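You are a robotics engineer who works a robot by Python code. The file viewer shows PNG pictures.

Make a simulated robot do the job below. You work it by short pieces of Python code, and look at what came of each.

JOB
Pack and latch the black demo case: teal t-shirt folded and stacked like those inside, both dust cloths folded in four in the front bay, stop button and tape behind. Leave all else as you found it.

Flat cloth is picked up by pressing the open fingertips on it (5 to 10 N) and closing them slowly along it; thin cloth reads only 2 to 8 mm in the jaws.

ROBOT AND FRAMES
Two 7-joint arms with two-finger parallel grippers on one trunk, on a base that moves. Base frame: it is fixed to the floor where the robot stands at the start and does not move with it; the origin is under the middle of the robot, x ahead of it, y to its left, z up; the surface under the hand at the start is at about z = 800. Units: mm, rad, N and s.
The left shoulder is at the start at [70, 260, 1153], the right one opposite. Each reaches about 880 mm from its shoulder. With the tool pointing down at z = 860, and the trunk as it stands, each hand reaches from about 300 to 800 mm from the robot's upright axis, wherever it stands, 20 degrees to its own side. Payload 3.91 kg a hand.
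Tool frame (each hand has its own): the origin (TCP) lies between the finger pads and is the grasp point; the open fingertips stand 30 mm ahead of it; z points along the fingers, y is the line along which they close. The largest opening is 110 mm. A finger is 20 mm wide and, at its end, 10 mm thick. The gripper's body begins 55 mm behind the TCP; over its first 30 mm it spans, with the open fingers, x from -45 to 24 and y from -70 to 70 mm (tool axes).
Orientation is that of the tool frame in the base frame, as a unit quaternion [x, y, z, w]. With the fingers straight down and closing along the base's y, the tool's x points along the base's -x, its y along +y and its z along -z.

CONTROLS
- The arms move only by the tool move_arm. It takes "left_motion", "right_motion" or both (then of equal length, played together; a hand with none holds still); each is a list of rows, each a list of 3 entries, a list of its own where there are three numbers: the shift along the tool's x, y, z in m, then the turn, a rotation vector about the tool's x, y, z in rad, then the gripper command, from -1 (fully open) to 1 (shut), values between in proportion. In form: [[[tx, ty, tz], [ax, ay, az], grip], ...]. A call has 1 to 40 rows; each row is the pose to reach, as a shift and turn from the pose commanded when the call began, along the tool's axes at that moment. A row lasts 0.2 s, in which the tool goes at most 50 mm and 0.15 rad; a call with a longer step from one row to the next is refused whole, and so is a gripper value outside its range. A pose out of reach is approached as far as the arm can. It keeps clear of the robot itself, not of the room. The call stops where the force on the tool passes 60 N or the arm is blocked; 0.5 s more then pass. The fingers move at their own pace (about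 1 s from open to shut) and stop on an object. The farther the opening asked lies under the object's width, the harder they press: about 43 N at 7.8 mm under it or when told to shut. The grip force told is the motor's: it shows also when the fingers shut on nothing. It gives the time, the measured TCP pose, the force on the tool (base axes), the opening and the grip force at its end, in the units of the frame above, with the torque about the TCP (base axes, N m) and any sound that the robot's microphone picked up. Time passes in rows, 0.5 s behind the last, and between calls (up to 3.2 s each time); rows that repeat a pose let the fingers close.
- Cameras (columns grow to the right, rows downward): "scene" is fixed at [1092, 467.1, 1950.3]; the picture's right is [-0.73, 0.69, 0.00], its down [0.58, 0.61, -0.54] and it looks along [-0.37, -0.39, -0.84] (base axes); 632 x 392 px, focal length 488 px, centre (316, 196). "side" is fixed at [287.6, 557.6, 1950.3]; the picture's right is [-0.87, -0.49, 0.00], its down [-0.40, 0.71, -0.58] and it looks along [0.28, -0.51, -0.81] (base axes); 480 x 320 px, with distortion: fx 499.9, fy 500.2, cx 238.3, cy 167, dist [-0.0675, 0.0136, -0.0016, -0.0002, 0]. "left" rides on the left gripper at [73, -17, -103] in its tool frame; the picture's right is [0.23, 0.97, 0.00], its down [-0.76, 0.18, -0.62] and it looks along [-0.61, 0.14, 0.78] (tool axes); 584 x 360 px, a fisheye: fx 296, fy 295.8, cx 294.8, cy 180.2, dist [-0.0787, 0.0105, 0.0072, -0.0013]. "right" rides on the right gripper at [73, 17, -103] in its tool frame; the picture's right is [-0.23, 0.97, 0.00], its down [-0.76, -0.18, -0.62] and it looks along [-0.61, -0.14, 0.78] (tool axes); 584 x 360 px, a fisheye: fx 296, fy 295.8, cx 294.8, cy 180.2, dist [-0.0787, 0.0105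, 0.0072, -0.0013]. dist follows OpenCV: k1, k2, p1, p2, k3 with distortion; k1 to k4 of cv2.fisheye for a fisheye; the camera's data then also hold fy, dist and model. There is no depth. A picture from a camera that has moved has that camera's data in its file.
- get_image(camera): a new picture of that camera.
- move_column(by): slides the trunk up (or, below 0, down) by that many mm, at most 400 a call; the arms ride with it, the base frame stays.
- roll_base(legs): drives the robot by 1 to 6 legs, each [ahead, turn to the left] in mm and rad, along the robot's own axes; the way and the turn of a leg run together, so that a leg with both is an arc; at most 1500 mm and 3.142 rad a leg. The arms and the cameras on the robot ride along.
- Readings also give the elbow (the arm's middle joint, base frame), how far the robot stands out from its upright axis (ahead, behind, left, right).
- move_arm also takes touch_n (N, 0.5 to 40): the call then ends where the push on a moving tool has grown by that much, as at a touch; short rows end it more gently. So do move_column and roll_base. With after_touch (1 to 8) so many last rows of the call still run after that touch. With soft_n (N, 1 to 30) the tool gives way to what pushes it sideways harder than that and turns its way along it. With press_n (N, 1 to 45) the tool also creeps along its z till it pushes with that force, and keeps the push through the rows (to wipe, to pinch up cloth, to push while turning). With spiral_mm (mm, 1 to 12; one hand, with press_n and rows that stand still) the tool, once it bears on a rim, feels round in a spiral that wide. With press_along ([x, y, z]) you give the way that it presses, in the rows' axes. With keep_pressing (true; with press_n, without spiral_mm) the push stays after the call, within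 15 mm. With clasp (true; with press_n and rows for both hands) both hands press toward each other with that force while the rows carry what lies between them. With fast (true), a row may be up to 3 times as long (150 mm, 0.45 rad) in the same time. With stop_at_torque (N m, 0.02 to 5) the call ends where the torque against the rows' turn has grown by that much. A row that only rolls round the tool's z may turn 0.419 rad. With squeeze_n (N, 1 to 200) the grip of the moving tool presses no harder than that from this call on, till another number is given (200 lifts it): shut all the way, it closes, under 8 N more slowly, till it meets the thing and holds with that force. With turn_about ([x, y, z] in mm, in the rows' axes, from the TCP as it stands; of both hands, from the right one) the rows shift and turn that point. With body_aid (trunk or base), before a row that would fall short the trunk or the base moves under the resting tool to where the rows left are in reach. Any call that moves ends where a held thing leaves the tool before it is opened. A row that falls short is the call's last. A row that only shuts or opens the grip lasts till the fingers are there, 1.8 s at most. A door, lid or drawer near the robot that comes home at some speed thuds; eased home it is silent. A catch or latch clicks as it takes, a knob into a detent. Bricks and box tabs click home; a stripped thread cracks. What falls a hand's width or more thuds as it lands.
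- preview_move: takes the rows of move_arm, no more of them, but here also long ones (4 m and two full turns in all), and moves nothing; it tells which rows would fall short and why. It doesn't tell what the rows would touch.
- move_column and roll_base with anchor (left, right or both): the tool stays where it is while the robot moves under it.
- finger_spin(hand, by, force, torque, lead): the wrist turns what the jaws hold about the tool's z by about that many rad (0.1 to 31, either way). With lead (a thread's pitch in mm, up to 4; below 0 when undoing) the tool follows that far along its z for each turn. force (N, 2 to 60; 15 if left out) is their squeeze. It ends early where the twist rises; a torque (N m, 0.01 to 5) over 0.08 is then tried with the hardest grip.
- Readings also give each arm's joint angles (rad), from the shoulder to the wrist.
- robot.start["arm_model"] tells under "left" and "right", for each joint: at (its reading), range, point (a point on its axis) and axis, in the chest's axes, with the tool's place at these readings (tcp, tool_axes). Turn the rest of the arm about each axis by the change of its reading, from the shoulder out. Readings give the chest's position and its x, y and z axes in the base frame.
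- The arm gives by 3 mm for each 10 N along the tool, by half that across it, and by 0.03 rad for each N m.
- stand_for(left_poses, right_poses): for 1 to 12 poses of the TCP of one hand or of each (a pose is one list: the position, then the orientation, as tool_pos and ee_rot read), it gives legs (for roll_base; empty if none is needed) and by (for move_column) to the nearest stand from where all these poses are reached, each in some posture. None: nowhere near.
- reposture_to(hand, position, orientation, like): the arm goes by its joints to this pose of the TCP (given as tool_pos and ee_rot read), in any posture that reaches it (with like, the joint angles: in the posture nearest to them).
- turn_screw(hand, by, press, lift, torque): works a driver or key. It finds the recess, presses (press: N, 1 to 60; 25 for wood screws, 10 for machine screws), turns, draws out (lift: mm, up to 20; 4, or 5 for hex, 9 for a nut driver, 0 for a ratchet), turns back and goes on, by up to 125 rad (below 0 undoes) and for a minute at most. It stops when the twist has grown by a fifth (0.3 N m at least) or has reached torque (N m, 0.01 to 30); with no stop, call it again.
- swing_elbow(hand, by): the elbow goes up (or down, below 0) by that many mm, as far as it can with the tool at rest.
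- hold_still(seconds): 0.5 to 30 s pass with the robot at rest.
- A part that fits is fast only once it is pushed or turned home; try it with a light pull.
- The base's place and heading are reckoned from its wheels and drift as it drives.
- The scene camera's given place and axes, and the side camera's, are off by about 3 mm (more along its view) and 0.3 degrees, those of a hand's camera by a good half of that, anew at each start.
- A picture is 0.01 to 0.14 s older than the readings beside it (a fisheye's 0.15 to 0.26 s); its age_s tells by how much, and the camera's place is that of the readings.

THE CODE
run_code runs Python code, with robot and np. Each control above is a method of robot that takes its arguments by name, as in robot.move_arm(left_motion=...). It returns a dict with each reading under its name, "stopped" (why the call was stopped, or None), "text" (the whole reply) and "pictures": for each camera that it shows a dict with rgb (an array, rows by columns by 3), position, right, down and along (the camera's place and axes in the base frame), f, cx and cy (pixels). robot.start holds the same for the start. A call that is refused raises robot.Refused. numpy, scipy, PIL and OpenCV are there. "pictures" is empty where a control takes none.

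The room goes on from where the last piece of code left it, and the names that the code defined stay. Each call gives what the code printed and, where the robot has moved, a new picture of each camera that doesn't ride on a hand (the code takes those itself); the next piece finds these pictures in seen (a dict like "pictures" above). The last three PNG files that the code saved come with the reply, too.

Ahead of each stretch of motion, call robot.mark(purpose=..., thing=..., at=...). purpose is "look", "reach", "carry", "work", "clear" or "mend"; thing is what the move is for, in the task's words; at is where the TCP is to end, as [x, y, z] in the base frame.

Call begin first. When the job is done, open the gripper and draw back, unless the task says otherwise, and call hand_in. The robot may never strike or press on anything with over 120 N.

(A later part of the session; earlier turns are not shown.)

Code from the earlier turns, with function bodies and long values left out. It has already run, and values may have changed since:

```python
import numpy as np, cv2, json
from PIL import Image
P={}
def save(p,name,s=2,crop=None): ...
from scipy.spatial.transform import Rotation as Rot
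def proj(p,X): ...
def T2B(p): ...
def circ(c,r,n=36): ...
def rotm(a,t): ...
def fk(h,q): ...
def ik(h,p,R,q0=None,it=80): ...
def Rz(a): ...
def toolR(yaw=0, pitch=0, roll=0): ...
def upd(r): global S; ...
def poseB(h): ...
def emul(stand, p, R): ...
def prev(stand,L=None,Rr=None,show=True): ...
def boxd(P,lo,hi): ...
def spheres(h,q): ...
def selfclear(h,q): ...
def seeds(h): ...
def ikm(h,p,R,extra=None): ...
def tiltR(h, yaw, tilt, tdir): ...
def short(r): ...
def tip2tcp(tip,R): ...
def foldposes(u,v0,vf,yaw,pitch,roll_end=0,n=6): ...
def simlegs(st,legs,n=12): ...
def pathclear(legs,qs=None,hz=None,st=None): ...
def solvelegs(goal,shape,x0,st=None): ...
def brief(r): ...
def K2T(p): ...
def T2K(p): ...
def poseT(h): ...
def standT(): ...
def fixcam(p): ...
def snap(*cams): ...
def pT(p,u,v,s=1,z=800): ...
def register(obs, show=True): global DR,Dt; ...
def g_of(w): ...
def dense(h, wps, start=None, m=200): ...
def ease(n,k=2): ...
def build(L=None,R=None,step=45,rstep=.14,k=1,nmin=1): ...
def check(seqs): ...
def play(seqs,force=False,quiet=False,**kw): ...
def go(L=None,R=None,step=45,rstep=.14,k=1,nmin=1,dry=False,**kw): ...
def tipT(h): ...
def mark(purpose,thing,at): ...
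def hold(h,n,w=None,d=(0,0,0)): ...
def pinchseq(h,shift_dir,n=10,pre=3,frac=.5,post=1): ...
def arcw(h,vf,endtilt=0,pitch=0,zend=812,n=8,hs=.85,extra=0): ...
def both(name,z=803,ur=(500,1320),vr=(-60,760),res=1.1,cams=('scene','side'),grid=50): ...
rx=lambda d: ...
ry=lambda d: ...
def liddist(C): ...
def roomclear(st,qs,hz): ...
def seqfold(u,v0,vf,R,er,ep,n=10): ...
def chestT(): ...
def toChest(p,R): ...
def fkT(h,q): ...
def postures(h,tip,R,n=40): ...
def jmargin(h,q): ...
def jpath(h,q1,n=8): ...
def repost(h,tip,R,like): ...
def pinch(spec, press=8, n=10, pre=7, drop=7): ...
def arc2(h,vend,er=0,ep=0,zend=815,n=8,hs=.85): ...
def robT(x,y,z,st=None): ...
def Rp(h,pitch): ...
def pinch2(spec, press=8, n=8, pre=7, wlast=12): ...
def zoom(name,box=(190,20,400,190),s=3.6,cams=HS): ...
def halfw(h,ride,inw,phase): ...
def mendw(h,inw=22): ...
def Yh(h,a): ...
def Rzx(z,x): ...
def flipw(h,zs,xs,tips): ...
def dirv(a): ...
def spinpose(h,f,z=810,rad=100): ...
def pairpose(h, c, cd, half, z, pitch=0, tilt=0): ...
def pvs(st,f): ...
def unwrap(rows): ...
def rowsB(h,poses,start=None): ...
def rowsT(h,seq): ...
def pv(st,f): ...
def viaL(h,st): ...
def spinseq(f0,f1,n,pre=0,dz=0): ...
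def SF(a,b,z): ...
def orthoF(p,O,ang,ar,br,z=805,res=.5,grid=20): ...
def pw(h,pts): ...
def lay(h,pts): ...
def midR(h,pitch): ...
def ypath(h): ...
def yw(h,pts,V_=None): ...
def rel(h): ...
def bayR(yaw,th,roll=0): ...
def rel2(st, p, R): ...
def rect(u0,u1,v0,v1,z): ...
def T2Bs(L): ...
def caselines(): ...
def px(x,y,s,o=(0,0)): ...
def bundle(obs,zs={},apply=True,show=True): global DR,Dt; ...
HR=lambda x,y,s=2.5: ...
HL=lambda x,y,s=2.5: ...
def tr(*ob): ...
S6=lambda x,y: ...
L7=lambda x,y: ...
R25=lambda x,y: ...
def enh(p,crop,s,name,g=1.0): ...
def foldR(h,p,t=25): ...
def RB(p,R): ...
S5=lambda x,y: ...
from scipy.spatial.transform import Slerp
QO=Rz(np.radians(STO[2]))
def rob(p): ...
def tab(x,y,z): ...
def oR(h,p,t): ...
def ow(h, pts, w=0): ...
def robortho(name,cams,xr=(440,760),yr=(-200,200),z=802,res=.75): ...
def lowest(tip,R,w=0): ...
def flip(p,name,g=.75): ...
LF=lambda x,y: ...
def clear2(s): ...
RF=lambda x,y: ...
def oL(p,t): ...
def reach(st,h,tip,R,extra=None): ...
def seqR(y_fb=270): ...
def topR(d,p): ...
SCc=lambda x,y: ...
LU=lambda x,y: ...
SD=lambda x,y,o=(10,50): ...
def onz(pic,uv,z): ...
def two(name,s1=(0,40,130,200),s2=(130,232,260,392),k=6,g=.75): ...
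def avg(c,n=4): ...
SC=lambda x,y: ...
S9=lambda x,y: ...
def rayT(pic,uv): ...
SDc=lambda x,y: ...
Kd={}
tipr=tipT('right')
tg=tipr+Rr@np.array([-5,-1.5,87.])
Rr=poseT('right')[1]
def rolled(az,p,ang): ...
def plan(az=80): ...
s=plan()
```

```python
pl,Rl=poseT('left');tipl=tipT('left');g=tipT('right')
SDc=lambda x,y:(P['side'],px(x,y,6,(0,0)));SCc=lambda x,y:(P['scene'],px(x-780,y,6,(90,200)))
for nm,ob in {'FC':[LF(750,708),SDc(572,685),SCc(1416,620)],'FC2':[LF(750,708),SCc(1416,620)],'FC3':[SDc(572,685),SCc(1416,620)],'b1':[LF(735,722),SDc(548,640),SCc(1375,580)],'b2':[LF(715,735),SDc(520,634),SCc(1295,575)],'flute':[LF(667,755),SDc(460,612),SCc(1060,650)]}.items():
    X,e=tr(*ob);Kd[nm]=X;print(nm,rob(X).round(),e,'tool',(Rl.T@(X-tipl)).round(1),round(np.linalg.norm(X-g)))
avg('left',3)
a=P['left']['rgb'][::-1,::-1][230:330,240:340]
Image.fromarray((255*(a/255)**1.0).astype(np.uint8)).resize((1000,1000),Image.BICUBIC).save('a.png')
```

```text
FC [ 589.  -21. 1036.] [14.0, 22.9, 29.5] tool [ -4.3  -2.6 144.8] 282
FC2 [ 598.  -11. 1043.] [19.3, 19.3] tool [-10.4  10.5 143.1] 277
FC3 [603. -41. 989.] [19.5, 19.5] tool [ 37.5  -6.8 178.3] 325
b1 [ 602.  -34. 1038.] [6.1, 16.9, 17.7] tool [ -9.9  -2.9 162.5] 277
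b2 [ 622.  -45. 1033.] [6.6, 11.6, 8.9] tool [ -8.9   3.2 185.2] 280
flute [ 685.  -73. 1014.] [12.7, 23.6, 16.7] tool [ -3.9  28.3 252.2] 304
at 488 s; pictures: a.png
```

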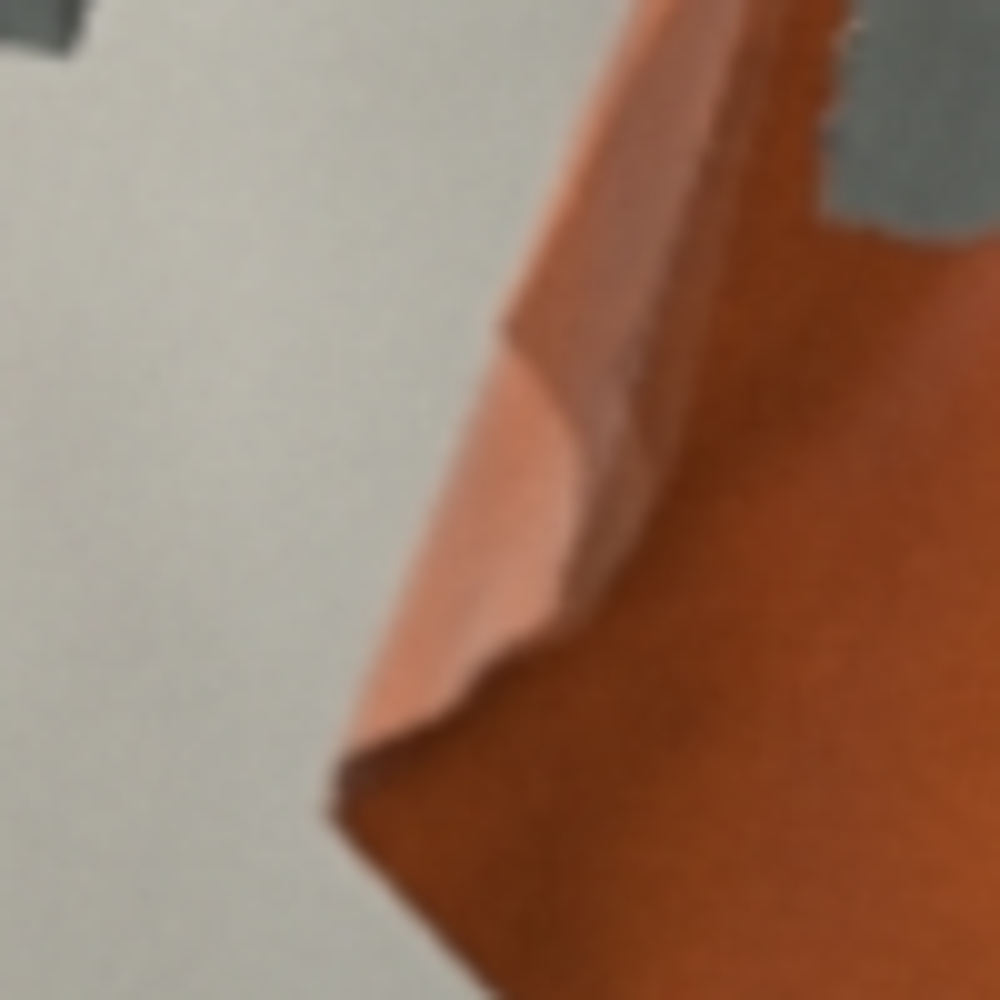

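```python
snap('left');A0=np.asarray(P['left']['rgb']).astype(float)
snap('scene','side','left');print(np.abs(A0-P['left']['rgb'])[20:130,220:340].mean())
a=np.asarray(P['left']['rgb'])[::-1,::-1][230:330,240:340]
Image.fromarray(a.astype(np.uint8)).resize((1000,1000),Image.BICUBIC).save('a.png')
two('b.png',(20,0,150,160),(90,200,220,360))
```

```text
10.085959595959595
at 488 s; pictures: a.png, b.png
```

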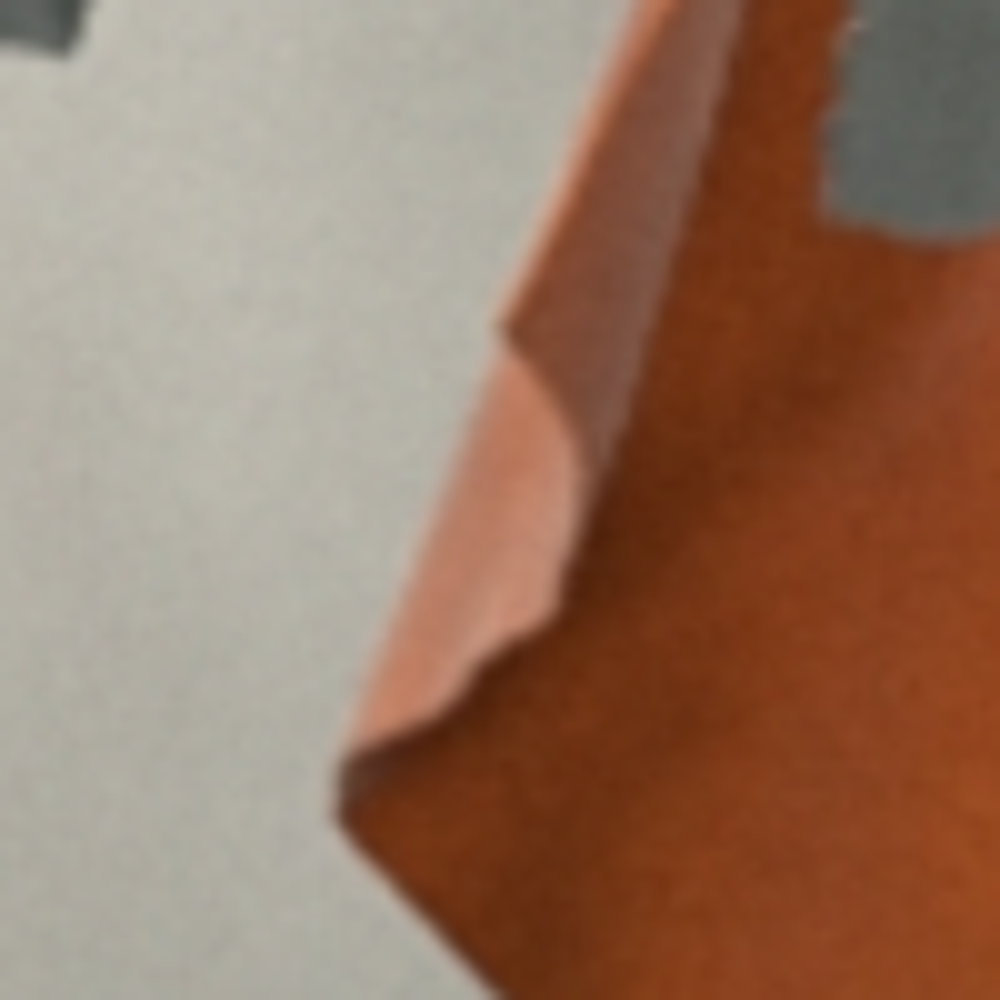

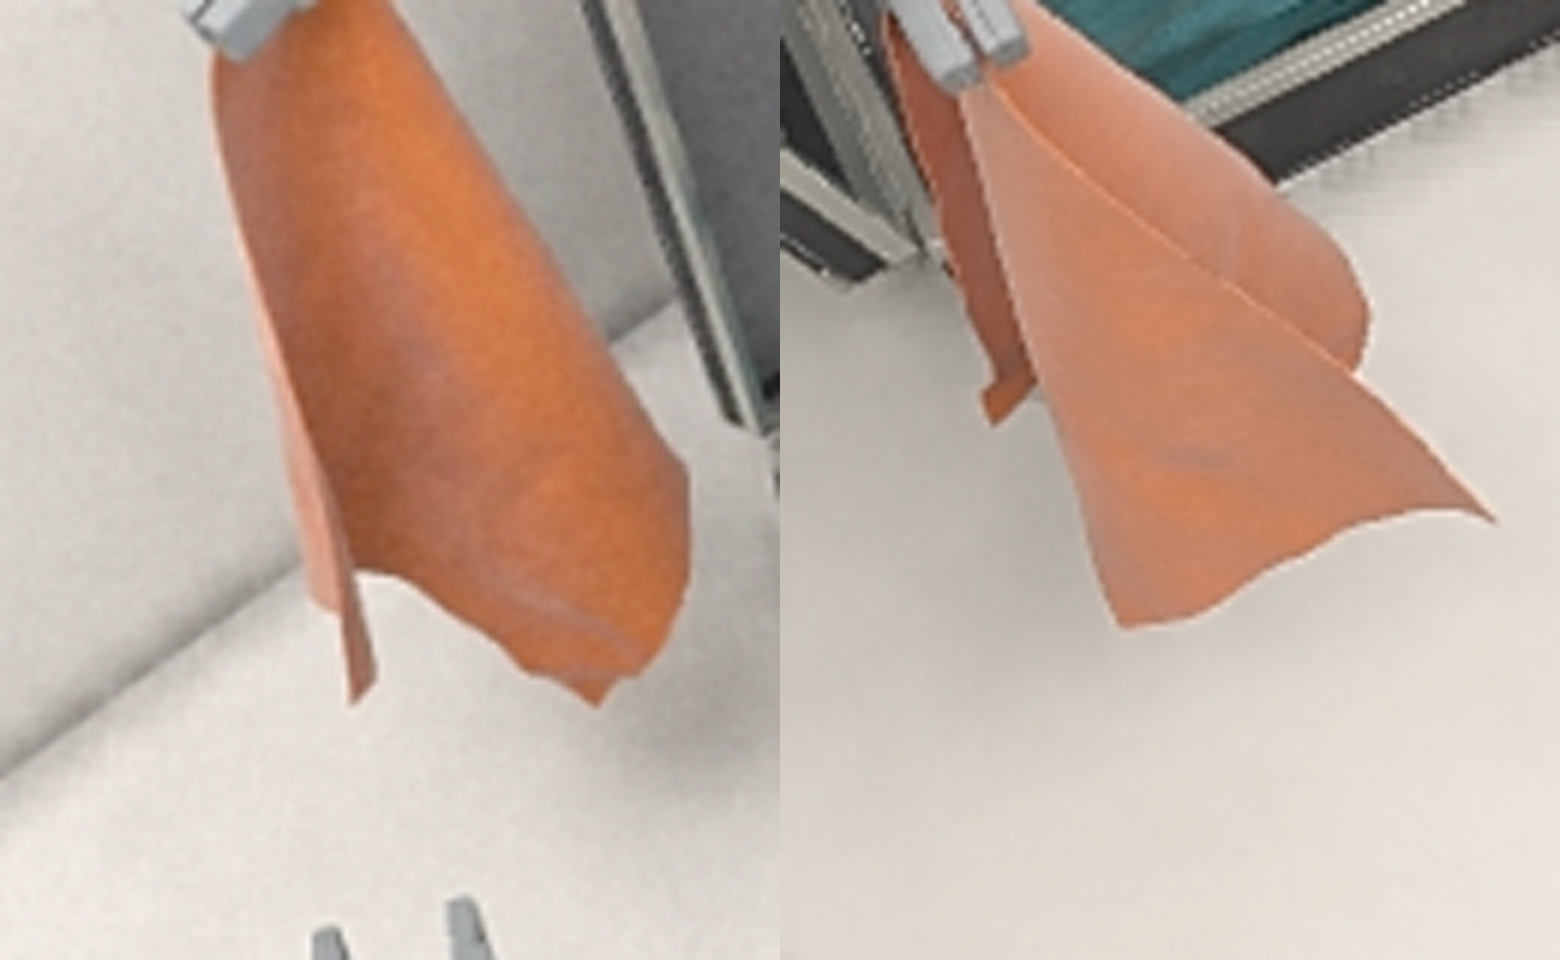

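```python
f=[tipl+s_*(38.1/2+5)*Rl[:,1]-8*Rl[:,0] for s_ in(1,-1)]
pf=np.array([((proj(P['side'],T2B(x))-[20,0]+.5)*6-.5) for x in f]);offS=pf.mean(0)-np.array([(328,929),(461,899)]).mean(0);print(offS)
SDc=lambda x,y:(P['side'],px(x+offS[0],y+offS[1],6,(20,0)))
LC=lambda x,y:(P['left'],np.array([583,359])-px(x,y,10,(240,230)))
for nm,ob in {'FC':[LC(502,325),SDc(355,707),SCc(1497,522)],'FC2':[LC(502,325),SCc(1497,522)],'FC3':[LC(502,325),SDc(355,707)],'b1':[LC(578,450),SDc(375,682),SCc(1440,510)],'b2':[LC(560,610),SCc(1340,535)],'flute':[LC(340,775),SDc(312,598),SCc(1122,628)]}.items():
    X,e=tr(*ob);Kd[nm]=X;print(nm,rob(X).round(),e,'tool',(Rl.T@(X-tipl)).round(1),round(np.linalg.norm(X-g)))
```

```text
[15.88775258 -8.19982006]
FC [ 574.    4. 1063.] [0.2, 1.2, 1.3] tool [-24.6   4.2 111.8] 265
FC2 [ 574.    5. 1063.] [0.7, 0.7] tool [-24.4   4.8 111.2] 265
FC3 [ 574.    3. 1064.] [0.4, 0.4] tool [-25.    3.7 112.3] 264
b1 [ 583.  -16. 1055.] [1.1, 1.3, 1.8] tool [-21.1  -3.6 133. ] 265
b2 [ 609.  -39. 1042.] [3.1, 3.1] tool [-15.7  -1.4 170.6] 272
flute [ 675.  -71. 1016.] [4.9, 7.7, 5.8] tool [ -4.6  22.4 243.5] 300
at 488 s; pictures: none, as the robot has not moved
```

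```python
Rg2=QO@toolR(-58,74);zg=Rg2[:,2]
tg=Kd['FC']+24*zg-13*Rg2[:,0]-2*Rg2[:,1]
Lw=[(tg-70*zg,QO@toolR(-55,75),36),(tg-35*zg,Rg2,34),(tg,Rg2,34)]
s=build(Lw,None,step=22,rstep=.1,k=1);print(check(s),clear2(s))
s['left']+=[(s['left'][-1][0],Rg2,0)]
mark('mend','orange dust cloth: take the neighbouring corner',tip2tcp(tg,Rg2))
r=play(s)
snap('scene','side','left','right')
flip(P['left'],'a.png',.7)
two('b.png',(20,0,150,160),(100,200,230,360))
print(np.linalg.norm(tipT('left')-tipT('right')))
```

```text
every row is in reach {'arms': 219, 'lid': 107, 'wallR': 298, 'wallB': 186, 'ik': 0}
t=490.6 stopped=None
 left: T[ 961.6  238.4 1076.8] tip[ 981.5  217.5 1068.6] z[ 0.66 -0.7  -0.27] y[ 0.72  0.69 -0.  ] F[ 0.6 -0.9 -0.6] w=1.9 g=43.1 q=[ 1.33  0.6  -1.75  1.93  0.04 -0.36  1.35] elb[ 706.  633. 1204.]
 right: T[1027.   143.3 1320.4] tip[1026.1  171.9 1311.3] z[-0.03  0.95 -0.3 ] y[ 1.    0.03 -0.  ] F[ 0.7  0.3 -1.9] w=1.9 g=43.1 q=[ 2.08  0.68 -2.13  1.61  0.11  0.59 -1.31] elb[ 814. -288. 1426.]
 stand [ 402.7  119.2   11.7 1288.1]
 left joints allow a turn about the tool's z of: [4.538, -1.745]
250.92795864353616
at 491 s; pictures: scene, side, a.png, b.png
```

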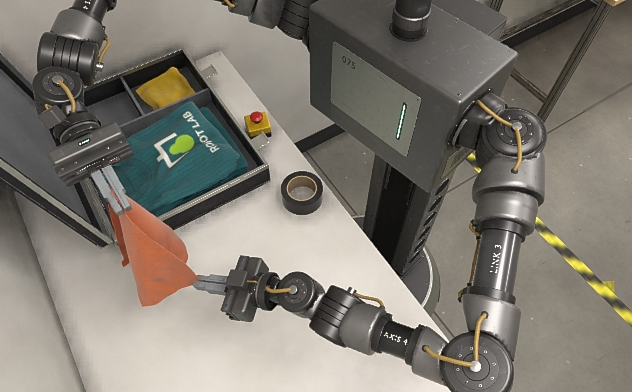

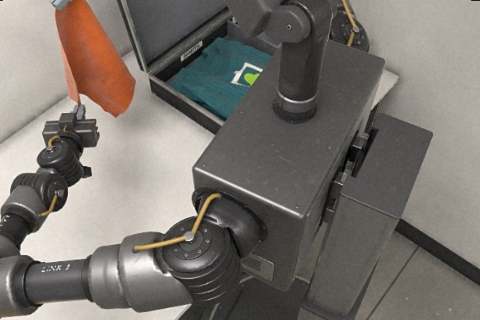

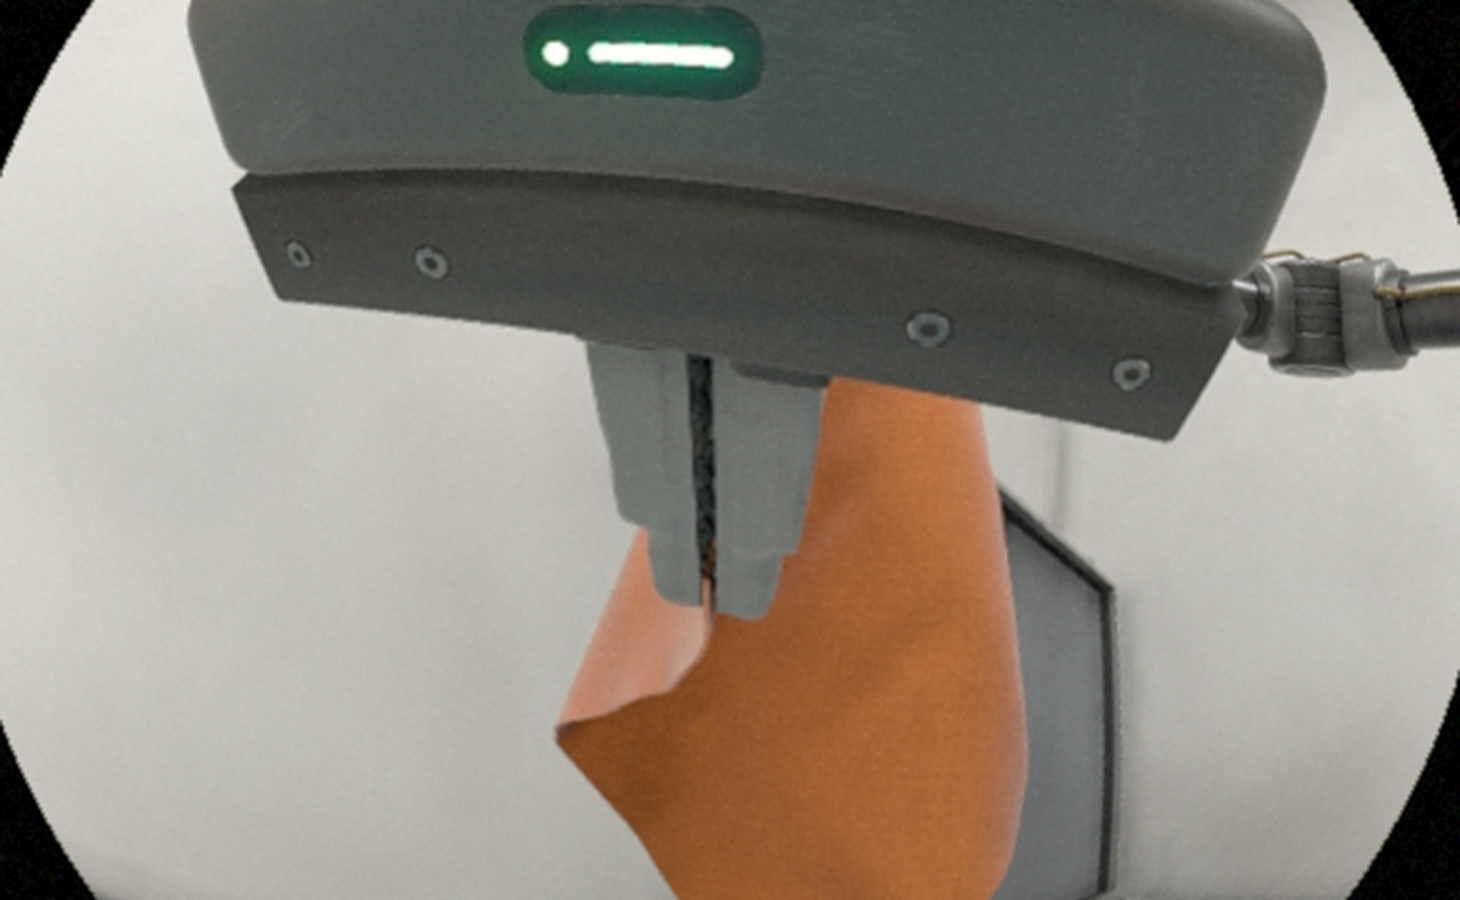

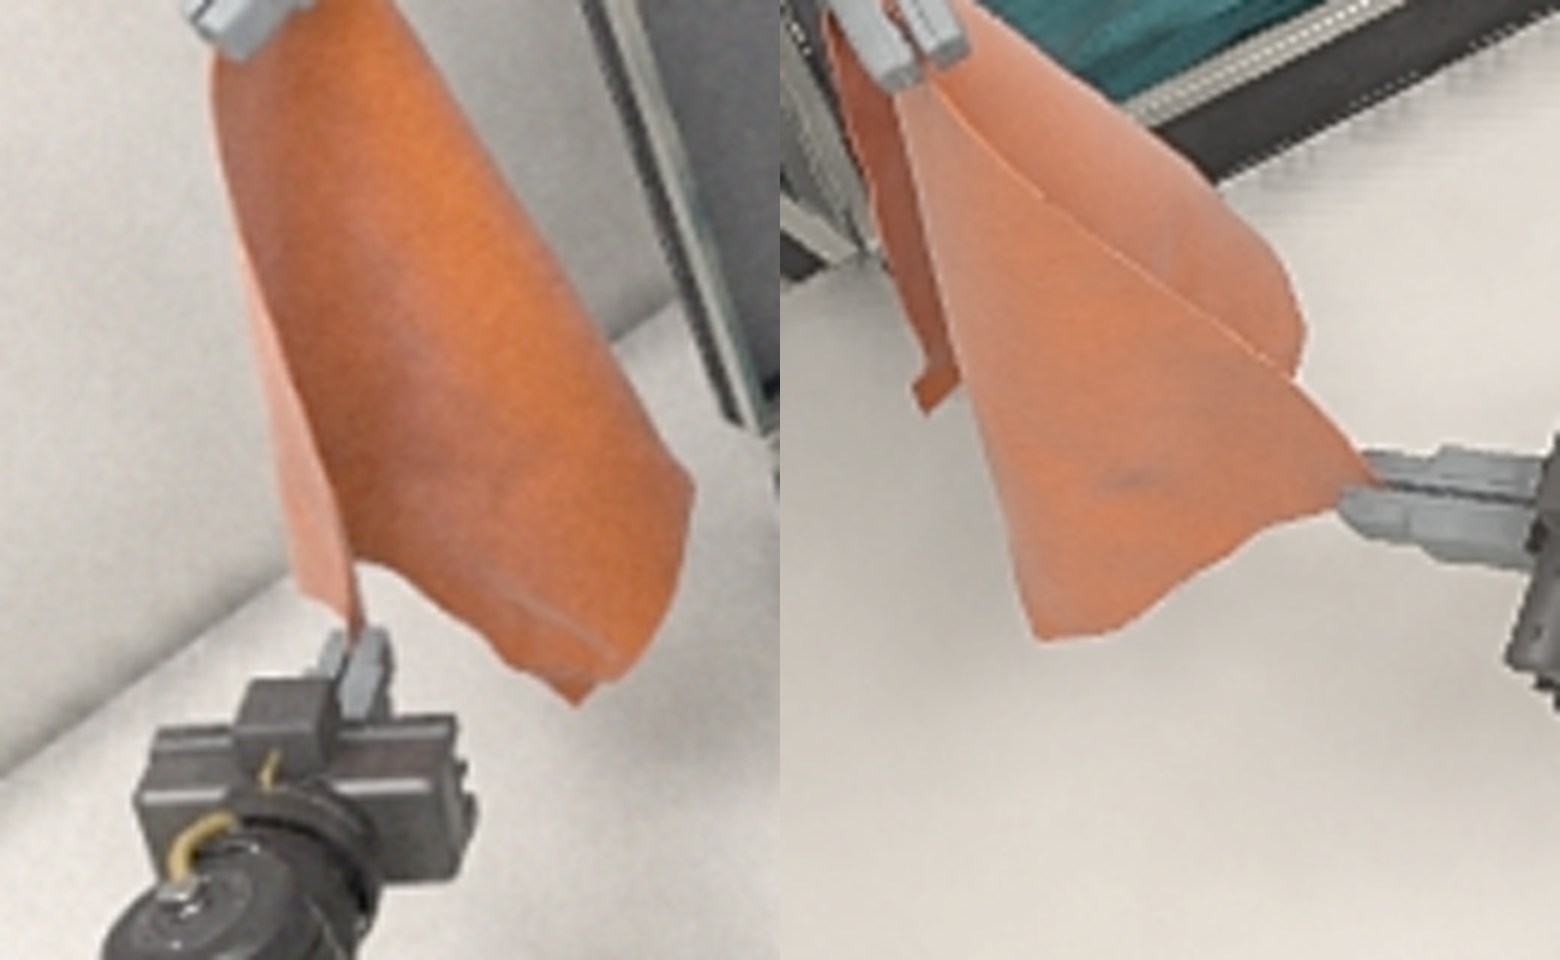

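```python
def oRt(p,t): return QO@ry(p)@Rz(np.radians(90))@ry(t)@toolR(180)
st=standT()
for x in (590,630):
    for d in (0,-15,-30,-45):
        b=reach(st,'left',tab(x,10,878),topR(d,80));print(x,d,None if b is None else (b[0].round(2),round(b[1]),round(b[2],1)))
l0,r0=tipT('left'),tipT('right');m0=(l0+r0)/2;d0=l0-r0;DD=252
m1=tab(560,0,1135);d1=QO@np.array([0,DD,-10.])
ax=np.cross(d0,d1);ang=np.arccos(d0@d1/np.linalg.norm(d0)/np.linalg.norm(d1));ax/=np.linalg.norm(ax)
sl={h:Slerp([0,1],Rot.from_matrix([poseT(h)[1],R])) for h,R in (('left',oR('left',6,5)),('right',oRt(6,50)))}
Lw=[];Rw=[]
for t in np.linspace(0,1,9)[1:]:
    d=Rot.from_rotvec(ax*ang*t).apply(d0);d*=DD/np.linalg.norm(d);m=m0+(m1-m0)*t
    Lw.append((m+d/2,sl['left'](t).as_matrix(),0,10));Rw.append((m-d/2,sl['right'](t).as_matrix(),0,10))
s=build(Lw,Rw,step=28,rstep=.11,k=2);print(len(s['left']),check(s),clear2(s))
YL,YR=146,-108
L2=[(tab(524,YL,1098),oR('left',5,5),0),(tab(546,YL,1058),oR('left',2,5),0),(tab(680,YL,936),oR('left',0,5),0),(tab(594,YL,864),oR('left',22,5),0),(tab(540,YL,820),oR('left',36,5),0)]
R2=[(tab(524,YR,1108),oRt(5,48),0),(tab(546,YR,1068),oRt(2,46),0),(tab(680,YR,946),oRt(0,42),0),(tab(610,YR,866),oRt(20,38),0),(tab(560,YR,822),oRt(31,33),0)]
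s2=build(Lw+L2,Rw+R2,step=60,rstep=.2);print(check(s2),clear2(s2))
```

```text
590 0 (array([ 1.12, -0.15, -2.12,  1.32, -1.41, -1.73,  0.39]), 301, np.float64(83.4))
590 -15 (array([-0.07, -0.37, -0.15,  1.62, -0.06, -0.24,  2.76]), 327, np.float64(13.8))
590 -30 (array([ 1.13,  0.18, -2.54,  1.51,  1.21, -0.82, -1.94]), 333, np.float64(128.6))
590 -45 (array([ 1.19,  0.28, -2.54,  1.48,  1.04, -0.47, -1.8 ]), 338, np.float64(145.8))
630 0 (array([ 1.27, -0.35, -2.54,  1.2 , -1.31, -1.35,  0.65]), 284, np.float64(78.3))
630 -15 (array([ 0.04, -0.37, -0.11,  1.5 , -0.06, -0.23,  2.77]), 314, np.float64(12.7))
630 -30 (array([ 1.18,  0.17, -2.54,  1.4 ,  1.05, -0.79, -1.73]), 326, np.float64(130.4))
630 -45 (array([ 1.21,  0.25, -2.53,  1.34,  0.96, -0.42, -1.65]), 332, np.float64(143.2))
14 every row is in reach {'arms': 220, 'lid': 101, 'wallR': 277, 'wallB': 186, 'ik': 0}
every row is in reach {'arms': 202, 'lid': 27, 'wallR': 277, 'wallB': 110, 'ik': 0}
at 491 s; pictures: scene, side
```

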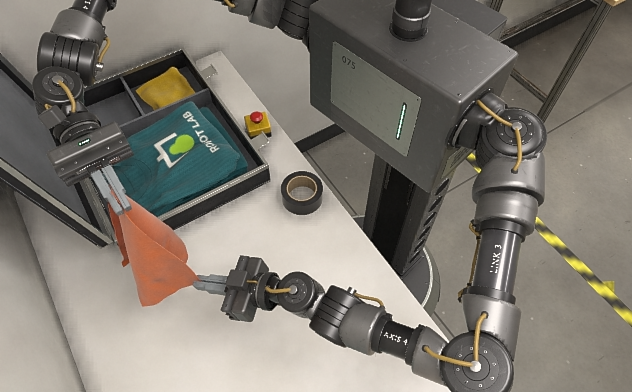

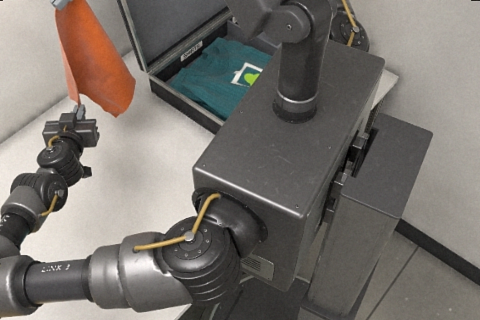

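```python
def frame(cx,cy,a):
    Q2=QO@Rz(np.radians(a));c=tab(cx,cy,0)
    return Q2,(lambda x,y,z:c+Q2@np.array([x-600,y,z],float)),(lambda p:Q2.T@(np.array(p,float)-c)+[600,0,0])
def swing(Q2,tb):
    Qd=Q2@QO.T
    m1=tb(560,0,1135);d1=Q2@np.array([0,DD,-10.])
    ax=np.cross(d0,d1);ang=np.arccos(d0@d1/np.linalg.norm(d0)/np.linalg.norm(d1));ax/=np.linalg.norm(ax)
    sl={h:Slerp([0,1],Rot.from_matrix([poseT(h)[1],R])) for h,R in (('left',Qd@oR('left',6,5)),('right',Qd@oRt(6,50)))}
    Lw=[];Rw=[]
    for t in np.linspace(0,1,9)[1:]:
        d=Rot.from_rotvec(ax*ang*t).apply(d0);d*=DD/np.linalg.norm(d);m=m0+(m1-m0)*t
        Lw.append((m+d/2,sl['left'](t).as_matrix(),0,35));Rw.append((m-d/2,sl['right'](t).as_matrix(),0,35))
    return Lw,Rw
for cx,cy,a in [(590,60,0),(590,45,-15),(580,45,-20),(570,50,-20)]:
    Q2,tb,rb=frame(cx,cy,a);Qd=Q2@QO.T
    Lw,Rw=swing(Q2,tb);Y=126
    L2=[(tb(524,Y,1098),Qd@oR('left',5,5),0,60),(tb(546,Y,1058),Qd@oR('left',2,5),0,60),(tb(680,Y,936),Qd@oR('left',0,5),0,180),(tb(594,Y,864),Qd@oR('left',22,5),0,120),(tb(540,Y,820),Qd@oR('left',36,5),0,70)]
    R2=[(tb(524,-Y,1108),Qd@oRt(5,48),0,60),(tb(546,-Y,1068),Qd@oRt(2,46),0,60),(tb(680,-Y,946),Qd@oRt(0,42),0,180),(tb(610,-Y,866),Qd@oRt(20,38),0,120),(tb(560,-Y,822),Qd@oRt(31,33),0,70)]
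    s2=build(Lw+L2,Rw+R2,step=35,rstep=.15);print(cx,cy,a,check(s2)[:250],clear2(s2))
    b=reach(st,'left',tb(580,0,878),topR(a,80));print('  L clamp',None if b is None else (b[0].round(2),round(b[2],1)))
    b=reach(st,'right',tb(600,0,803),Q2@toolR(180));print('  R pinch',None if b is None else (b[0].round(2),round(b[2],1)))
```

```text
590 60 0 every row is in reach {'arms': 200, 'lid': 62, 'wallR': 291, 'wallB': 128, 'ik': 0}
  L clamp (array([ 1.05,  0.04, -1.98,  1.52, -1.42, -1.91,  0.28]), np.float64(100.0))
  R pinch None
590 45 -15 every row is in reach {'arms': 200, 'lid': 78, 'wallR': 273, 'wallB': 159, 'ik': 0}
  L clamp (array([ 1.29, -0.13, -2.54,  1.61, -1.28, -1.73,  0.61]), np.float64(101.7))
  R pinch None
580 45 -20 every row is in reach {'arms': 200, 'lid': 103, 'wallR': 268, 'wallB': 159, 'ik': 0}
  L clamp (array([-0.14, -0.37,  0.07,  1.75, -0.39, -0.33,  2.81]), np.float64(14.8))
  R pinch None
570 50 -20 every row is in reach {'arms': 200, 'lid': 114, 'wallR': 267, 'wallB': 169, 'ik': 0}
  L clamp (array([ 1.26, -0.09, -2.54,  1.66, -1.43, -1.85,  0.72]), np.float64(104.0))
  R pinch None
at 491 s; pictures: scene, side
```

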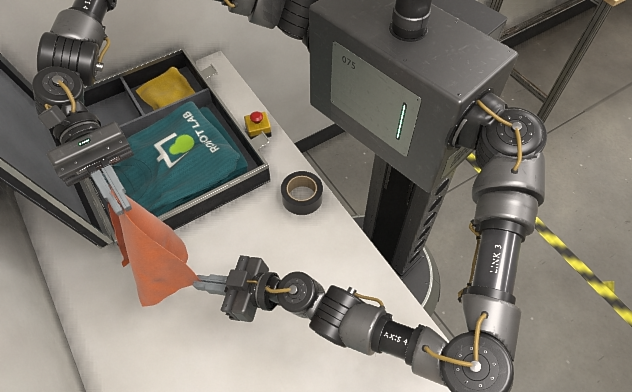

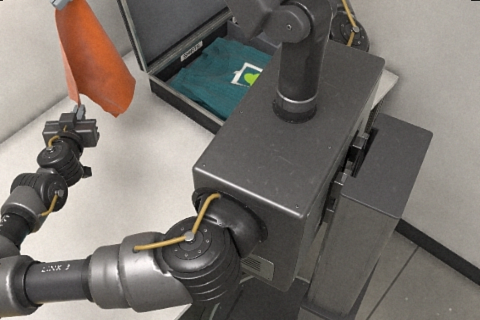

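```python
for cx,cy in [(602,16),(570,20),(550,30),(540,20),(520,30)]:
    for dz in (0,-40):
        st2=np.array(st)+[0,0,0,dz]
        b=reach(st2,'right',tab(cx,cy,803),QO@toolR(162));print(cx,cy,dz,None if b is None else (b[0].round(2),round(b[2],1)))
for cx,cy,a in [(555,25,-20),(540,25,-18)]:
    Q2,tb,rb=frame(cx,cy,a);Qd=Q2@QO.T
    Lw,Rw=swing(Q2,tb);Y=126
    L2=[(tb(524,Y,1098),Qd@oR('left',5,5),0,60),(tb(546,Y,1058),Qd@oR('left',2,5),0,60),(tb(680,Y,936),Qd@oR('left',0,5),0,180),(tb(594,Y,864),Qd@oR('left',22,5),0,120),(tb(540,Y,820),Qd@oR('left',36,5),0,70)]
    R2=[(tb(524,-Y,1108),Qd@oRt(5,48),0,60),(tb(546,-Y,1068),Qd@oRt(2,46),0,60),(tb(680,-Y,946),Qd@oRt(0,42),0,180),(tb(610,-Y,866),Qd@oRt(20,38),0,120),(tb(560,-Y,822),Qd@oRt(31,33),0,70)]
    s2=build(Lw+L2,Rw+R2,step=35,rstep=.15);print(cx,cy,a,check(s2)[:250],clear2(s2),[tb(x,y,800).round() for x in (525,675) for y in (-150,150)])
    b=reach(st,'left',tb(580,0,878),topR(a,80));print('  L clamp',None if b is None else (b[0].round(2),round(b[2],1)))
```

```text
602 16 0 (array([ 1.4 , -0.37, -2.54,  0.61, -0.81,  0.57,  0.04]), np.float64(85.3))
602 16 -40 (array([ 1.54, -0.34, -2.54,  0.81, -0.76,  0.57,  0.16]), np.float64(93.3))
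570 20 0 (array([ 1.5 , -0.33, -2.54,  0.91, -0.71,  0.46,  0.23]), np.float64(92.8))
570 20 -40 (array([ 1.62, -0.32, -2.54,  1.04, -0.68,  0.47,  0.31]), np.float64(96.0))
550 30 0 (array([ 1.53, -0.34, -2.54,  1.01, -0.69,  0.41,  0.31]), np.float64(92.7))
550 30 -40 (array([ 1.63, -0.32, -2.5 ,  1.12, -0.68,  0.42,  0.36]), np.float64(95.4))
540 20 0 (array([ 1.55, -0.31, -2.53,  1.1 , -0.66,  0.36,  0.35]), np.float64(95.8))
540 20 -40 (array([ 1.65, -0.29, -2.48,  1.2 , -0.7 ,  0.36,  0.37]), np.float64(98.6))
520 30 0 (array([ 1.56, -0.32, -2.5 ,  1.17, -0.68,  0.31,  0.38]), np.float64(95.2))
520 30 -40 (array([ 1.65, -0.29, -2.44,  1.27, -0.71,  0.31,  0.41]), np.float64(97.7))
555 25 -20 every row is in reach {'arms': 200, 'lid': 103, 'wallR': 253, 'wallB': 179, 'ik': 0} [array([845., 119., 800.]), array([888., 416., 800.]), array([994.,  97., 800.]), array([1037.,  394.,  800.])]
  L clamp (array([ 1.26, -0.12, -2.5 ,  1.69, -1.28, -1.84,  0.54]), np.float64(101.3))
540 25 -18 every row is in reach {'arms': 200, 'lid': 107, 'wallR': 249, 'wallB': 194, 'ik': 0} [array([835., 113., 800.]), array([868., 411., 800.]), array([985.,  96., 800.]), array([1017.,  394.,  800.])]
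  L clamp (array([ 1.15, -0.01, -2.29,  1.7 , -1.44, -1.94,  0.46]), np.float64(102.8))
at 491 s; pictures: scene, side
```

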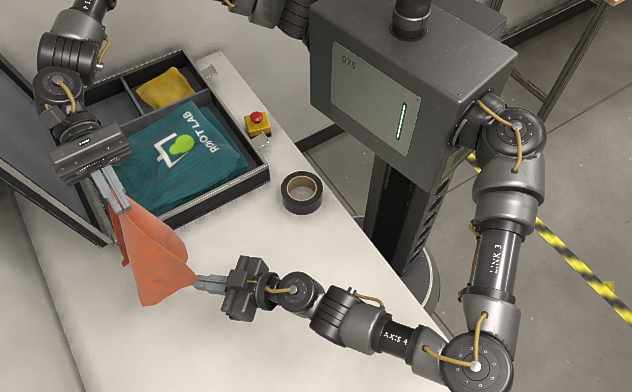

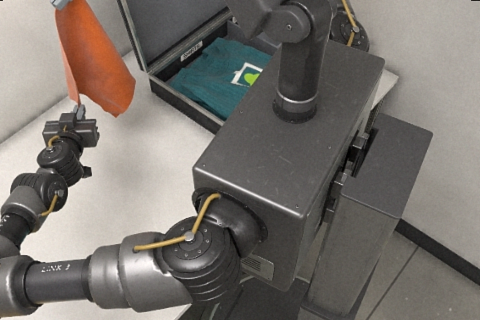

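```python
Q2,tb,rb=frame(550,28,-20);Qd=Q2@QO.T
Lw,Rw=swing(Q2,tb)
s=build(Lw,Rw,step=28,rstep=.11,k=2);print(check(s),clear2(s))
mark('mend','orange dust cloth: spread it between the hands',tb(560,0,1160))
r=play(s)
snap('scene','side','left','right')
Image.fromarray(np.vstack([np.hstack([P['left']['rgb'],P['right']['rgb']]).astype(np.uint8)])).resize((1752,540),Image.LANCZOS).save('a.png')
two('b.png',(0,40,170,230),(130,202,300,392),k=5)
```

```text
every row is in reach {'arms': 219, 'lid': 110, 'wallR': 252, 'wallB': 189, 'ik': 0}
t=495.0 stopped=None
 left: T[ 910.3  387.2 1161.1] tip[ 912.8  383.5 1131.4] z[ 0.08 -0.12 -0.99] y[ 0.98 -0.15  0.1 ] F[ -3.  -16.6  -0.8] w=1.9 g=43.2 q=[ 2.16  0.39 -2.09  1.73 -1.04  0.46  1.01] elb[ 707.  562. 1475.]
 right: T[ 873.1  121.2 1160.7] tip[ 878.5  144.  1142. ] z[ 0.18  0.76 -0.62] y[ 0.98 -0.14  0.11] F[ 3.2 16.7 -0.8] w=1.9 g=43.0 q=[ 2.07  0.75 -2.12  2.35 -0.35 -0.22 -1.37] elb[ 806. -310. 1414.]
 stand [ 402.6  119.    11.7 1287.4]
 left joints allow a turn about the tool's z of: [4.189, -2.094]
 right joints allow a turn about the tool's z of: [4.363, -1.571]
at 497 s; pictures: scene, side, a.png, b.png
```

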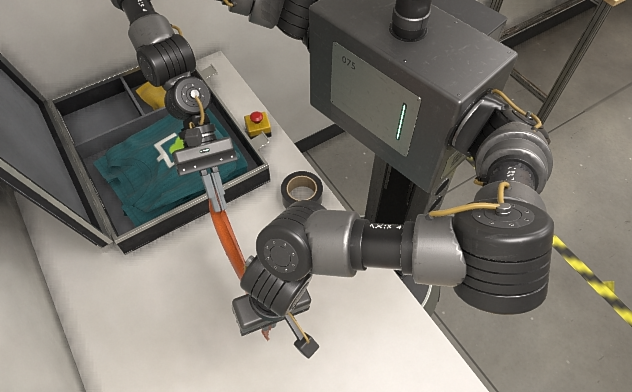

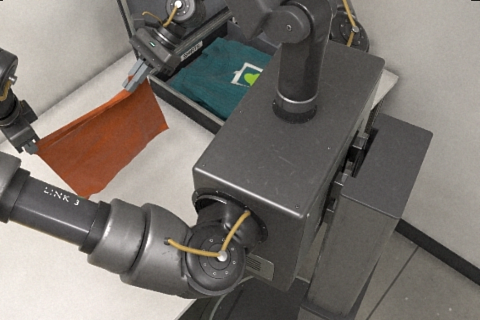

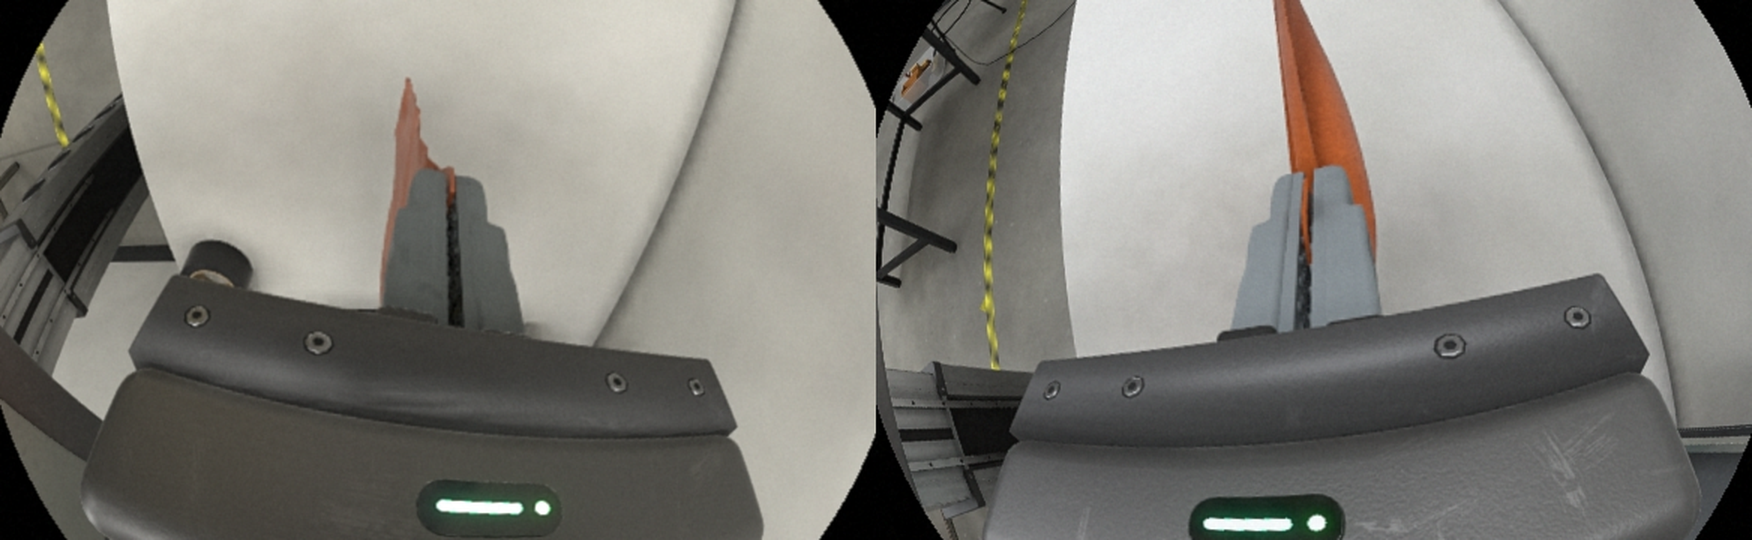

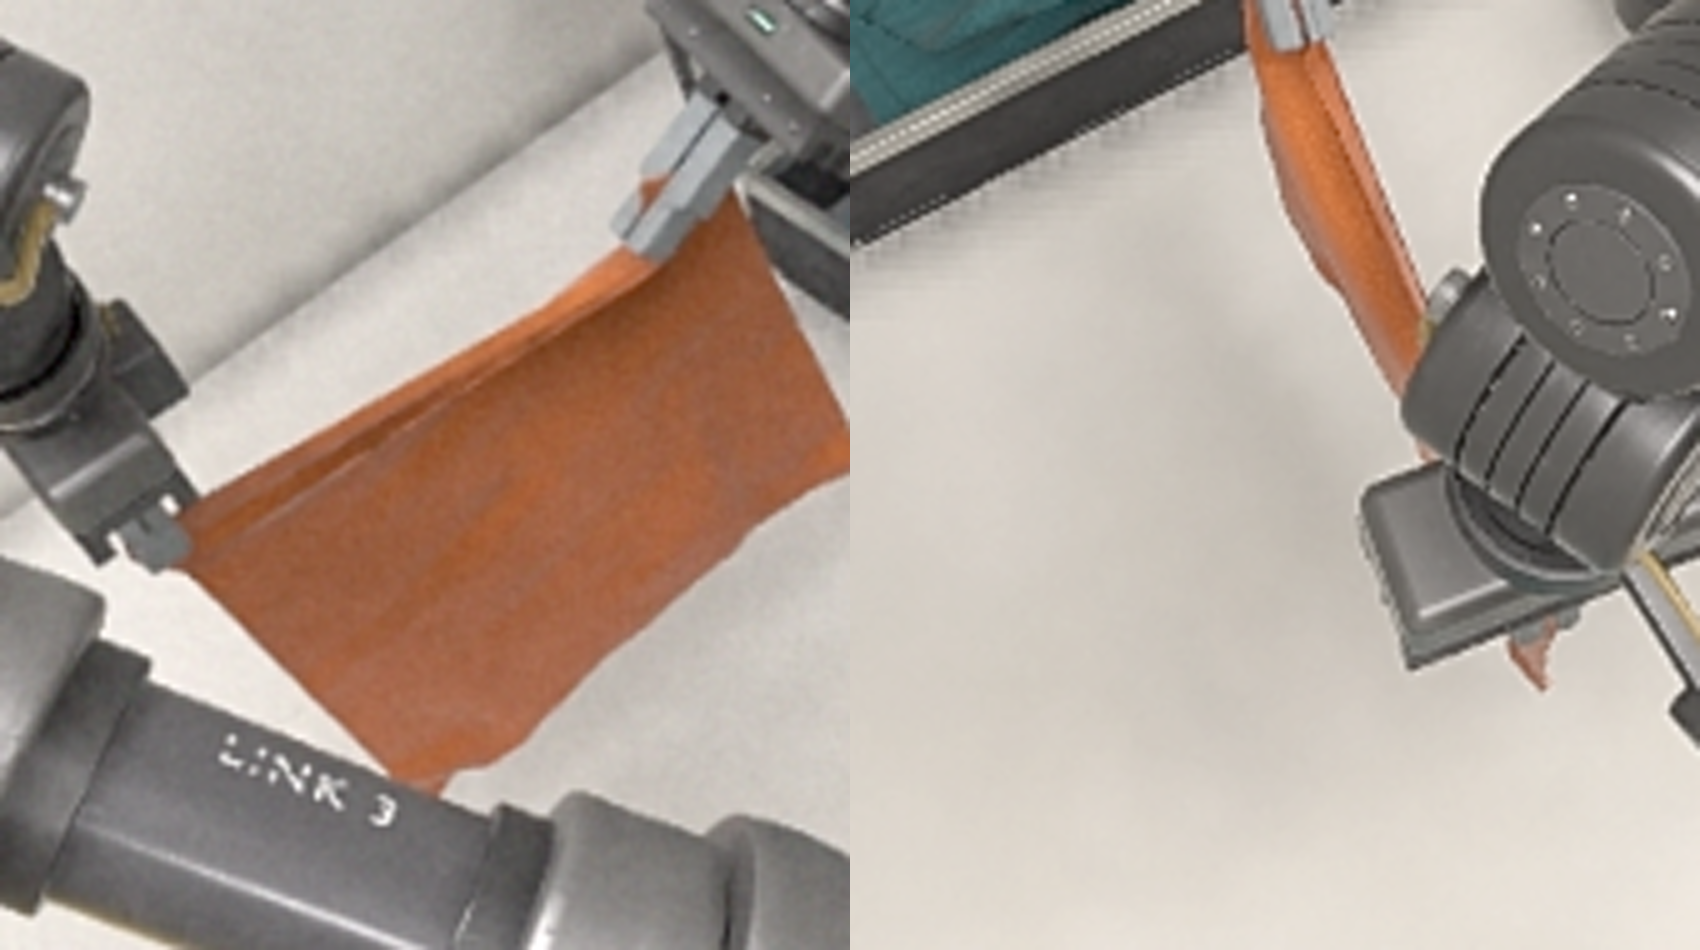

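```python
snap('scene','side','left','right')
enh(P['side'],(20,60,190,220),7,'a.png',.7)
X,e=tr((P['left'],px(408,78,1.5)),(P['scene'],px(1543-850,688,5,(130,202))));print(rb(X).round(),e)
print(rb(tipT('left')),rb(tipT('right')))
def onplane(pic,uv,x0=560):
    o,d=rayT(pic,uv);o2=rb(o);d2=Q2.T@d;return (o2+d2*(x0-o2[0])/d2[0]).round()
for nm,uv in {'D':(655,178),'Rtop':(735,195),'Ltip':(185,565),'Rtip':(640,245),'bl':(410,795)}.items():print(nm,onplane(P['side'],px(*uv,5,(0,40))))
```

```text
[559.  79. 902.] [0.5, 0.5]
[ 559.63037495  120.45950565 1131.43498543] [ 560.00352196 -121.4371143  1142.0278975 ]
D [ 560. -131. 1172.]
Rtop [ 560. -168. 1136.]
Ltip [ 560.  124. 1114.]
Rtip [ 560. -116. 1140.]
bl [560.  81. 883.]
at 497 s; pictures: a.png
```

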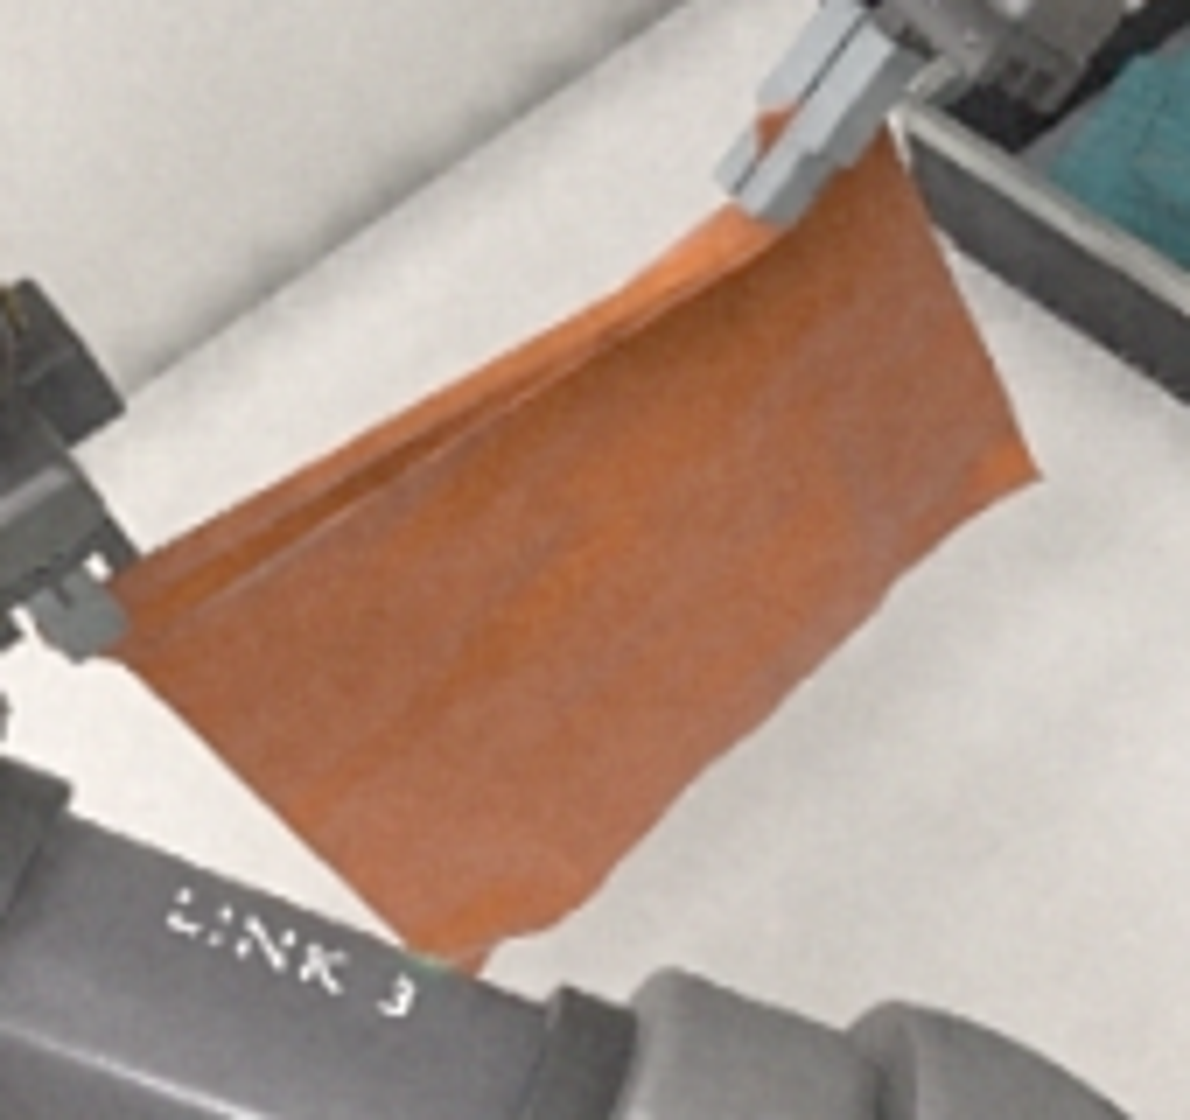

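```python
for uv in [(1043,478),(960,520),(880,600),(750,735),(680,795),(590,900),(500,945),(470,975),(415,945),(300,830),(200,720),(120,660),(890,125),(960,290)]:
    print(uv,onplane(P['side'],px(*uv,7,(20,60))),onplane(P['side'],px(*uv,7,(20,60)),545))
enh(P['left'],(240,30,330,140),9,'a.png',.8)
enh(P['scene'],(200,200,330,350),7,'b.png',.8)
enh(P['right'],(240,0,360,190),5,'c.png',.8)
```

```text
(1043, 478) [ 560. -203.  933.] [ 545. -194.  953.]
(960, 520) [ 560. -164.  939.] [ 545. -157.  959.]
(880, 600) [ 560. -125.  925.] [ 545. -118.  945.]
(750, 735) [560. -61. 898.] [545. -55. 919.]
(680, 795) [560. -28. 891.] [545. -23. 912.]
(590, 900) [560.  18. 867.] [545.  22. 889.]
(500, 945) [560.  55. 875.] [545.  59. 897.]
(470, 975) [560.  70. 870.] [545.  73. 891.]
(415, 945) [560.  83. 904.] [545.  86. 925.]
(300, 830) [560. 100. 994.] [ 545.  103. 1013.]
(200, 720) [ 560.  113. 1068.] [ 545.  115. 1085.]
(120, 660) [ 560.  125. 1110.] [ 545.  127. 1127.]
(890, 125) [ 560. -169. 1140.] [ 545. -161. 1156.]
(960, 290) [ 560. -183. 1051.] [ 545. -175. 1069.]
at 497 s; pictures: a.png, b.png, c.png
```

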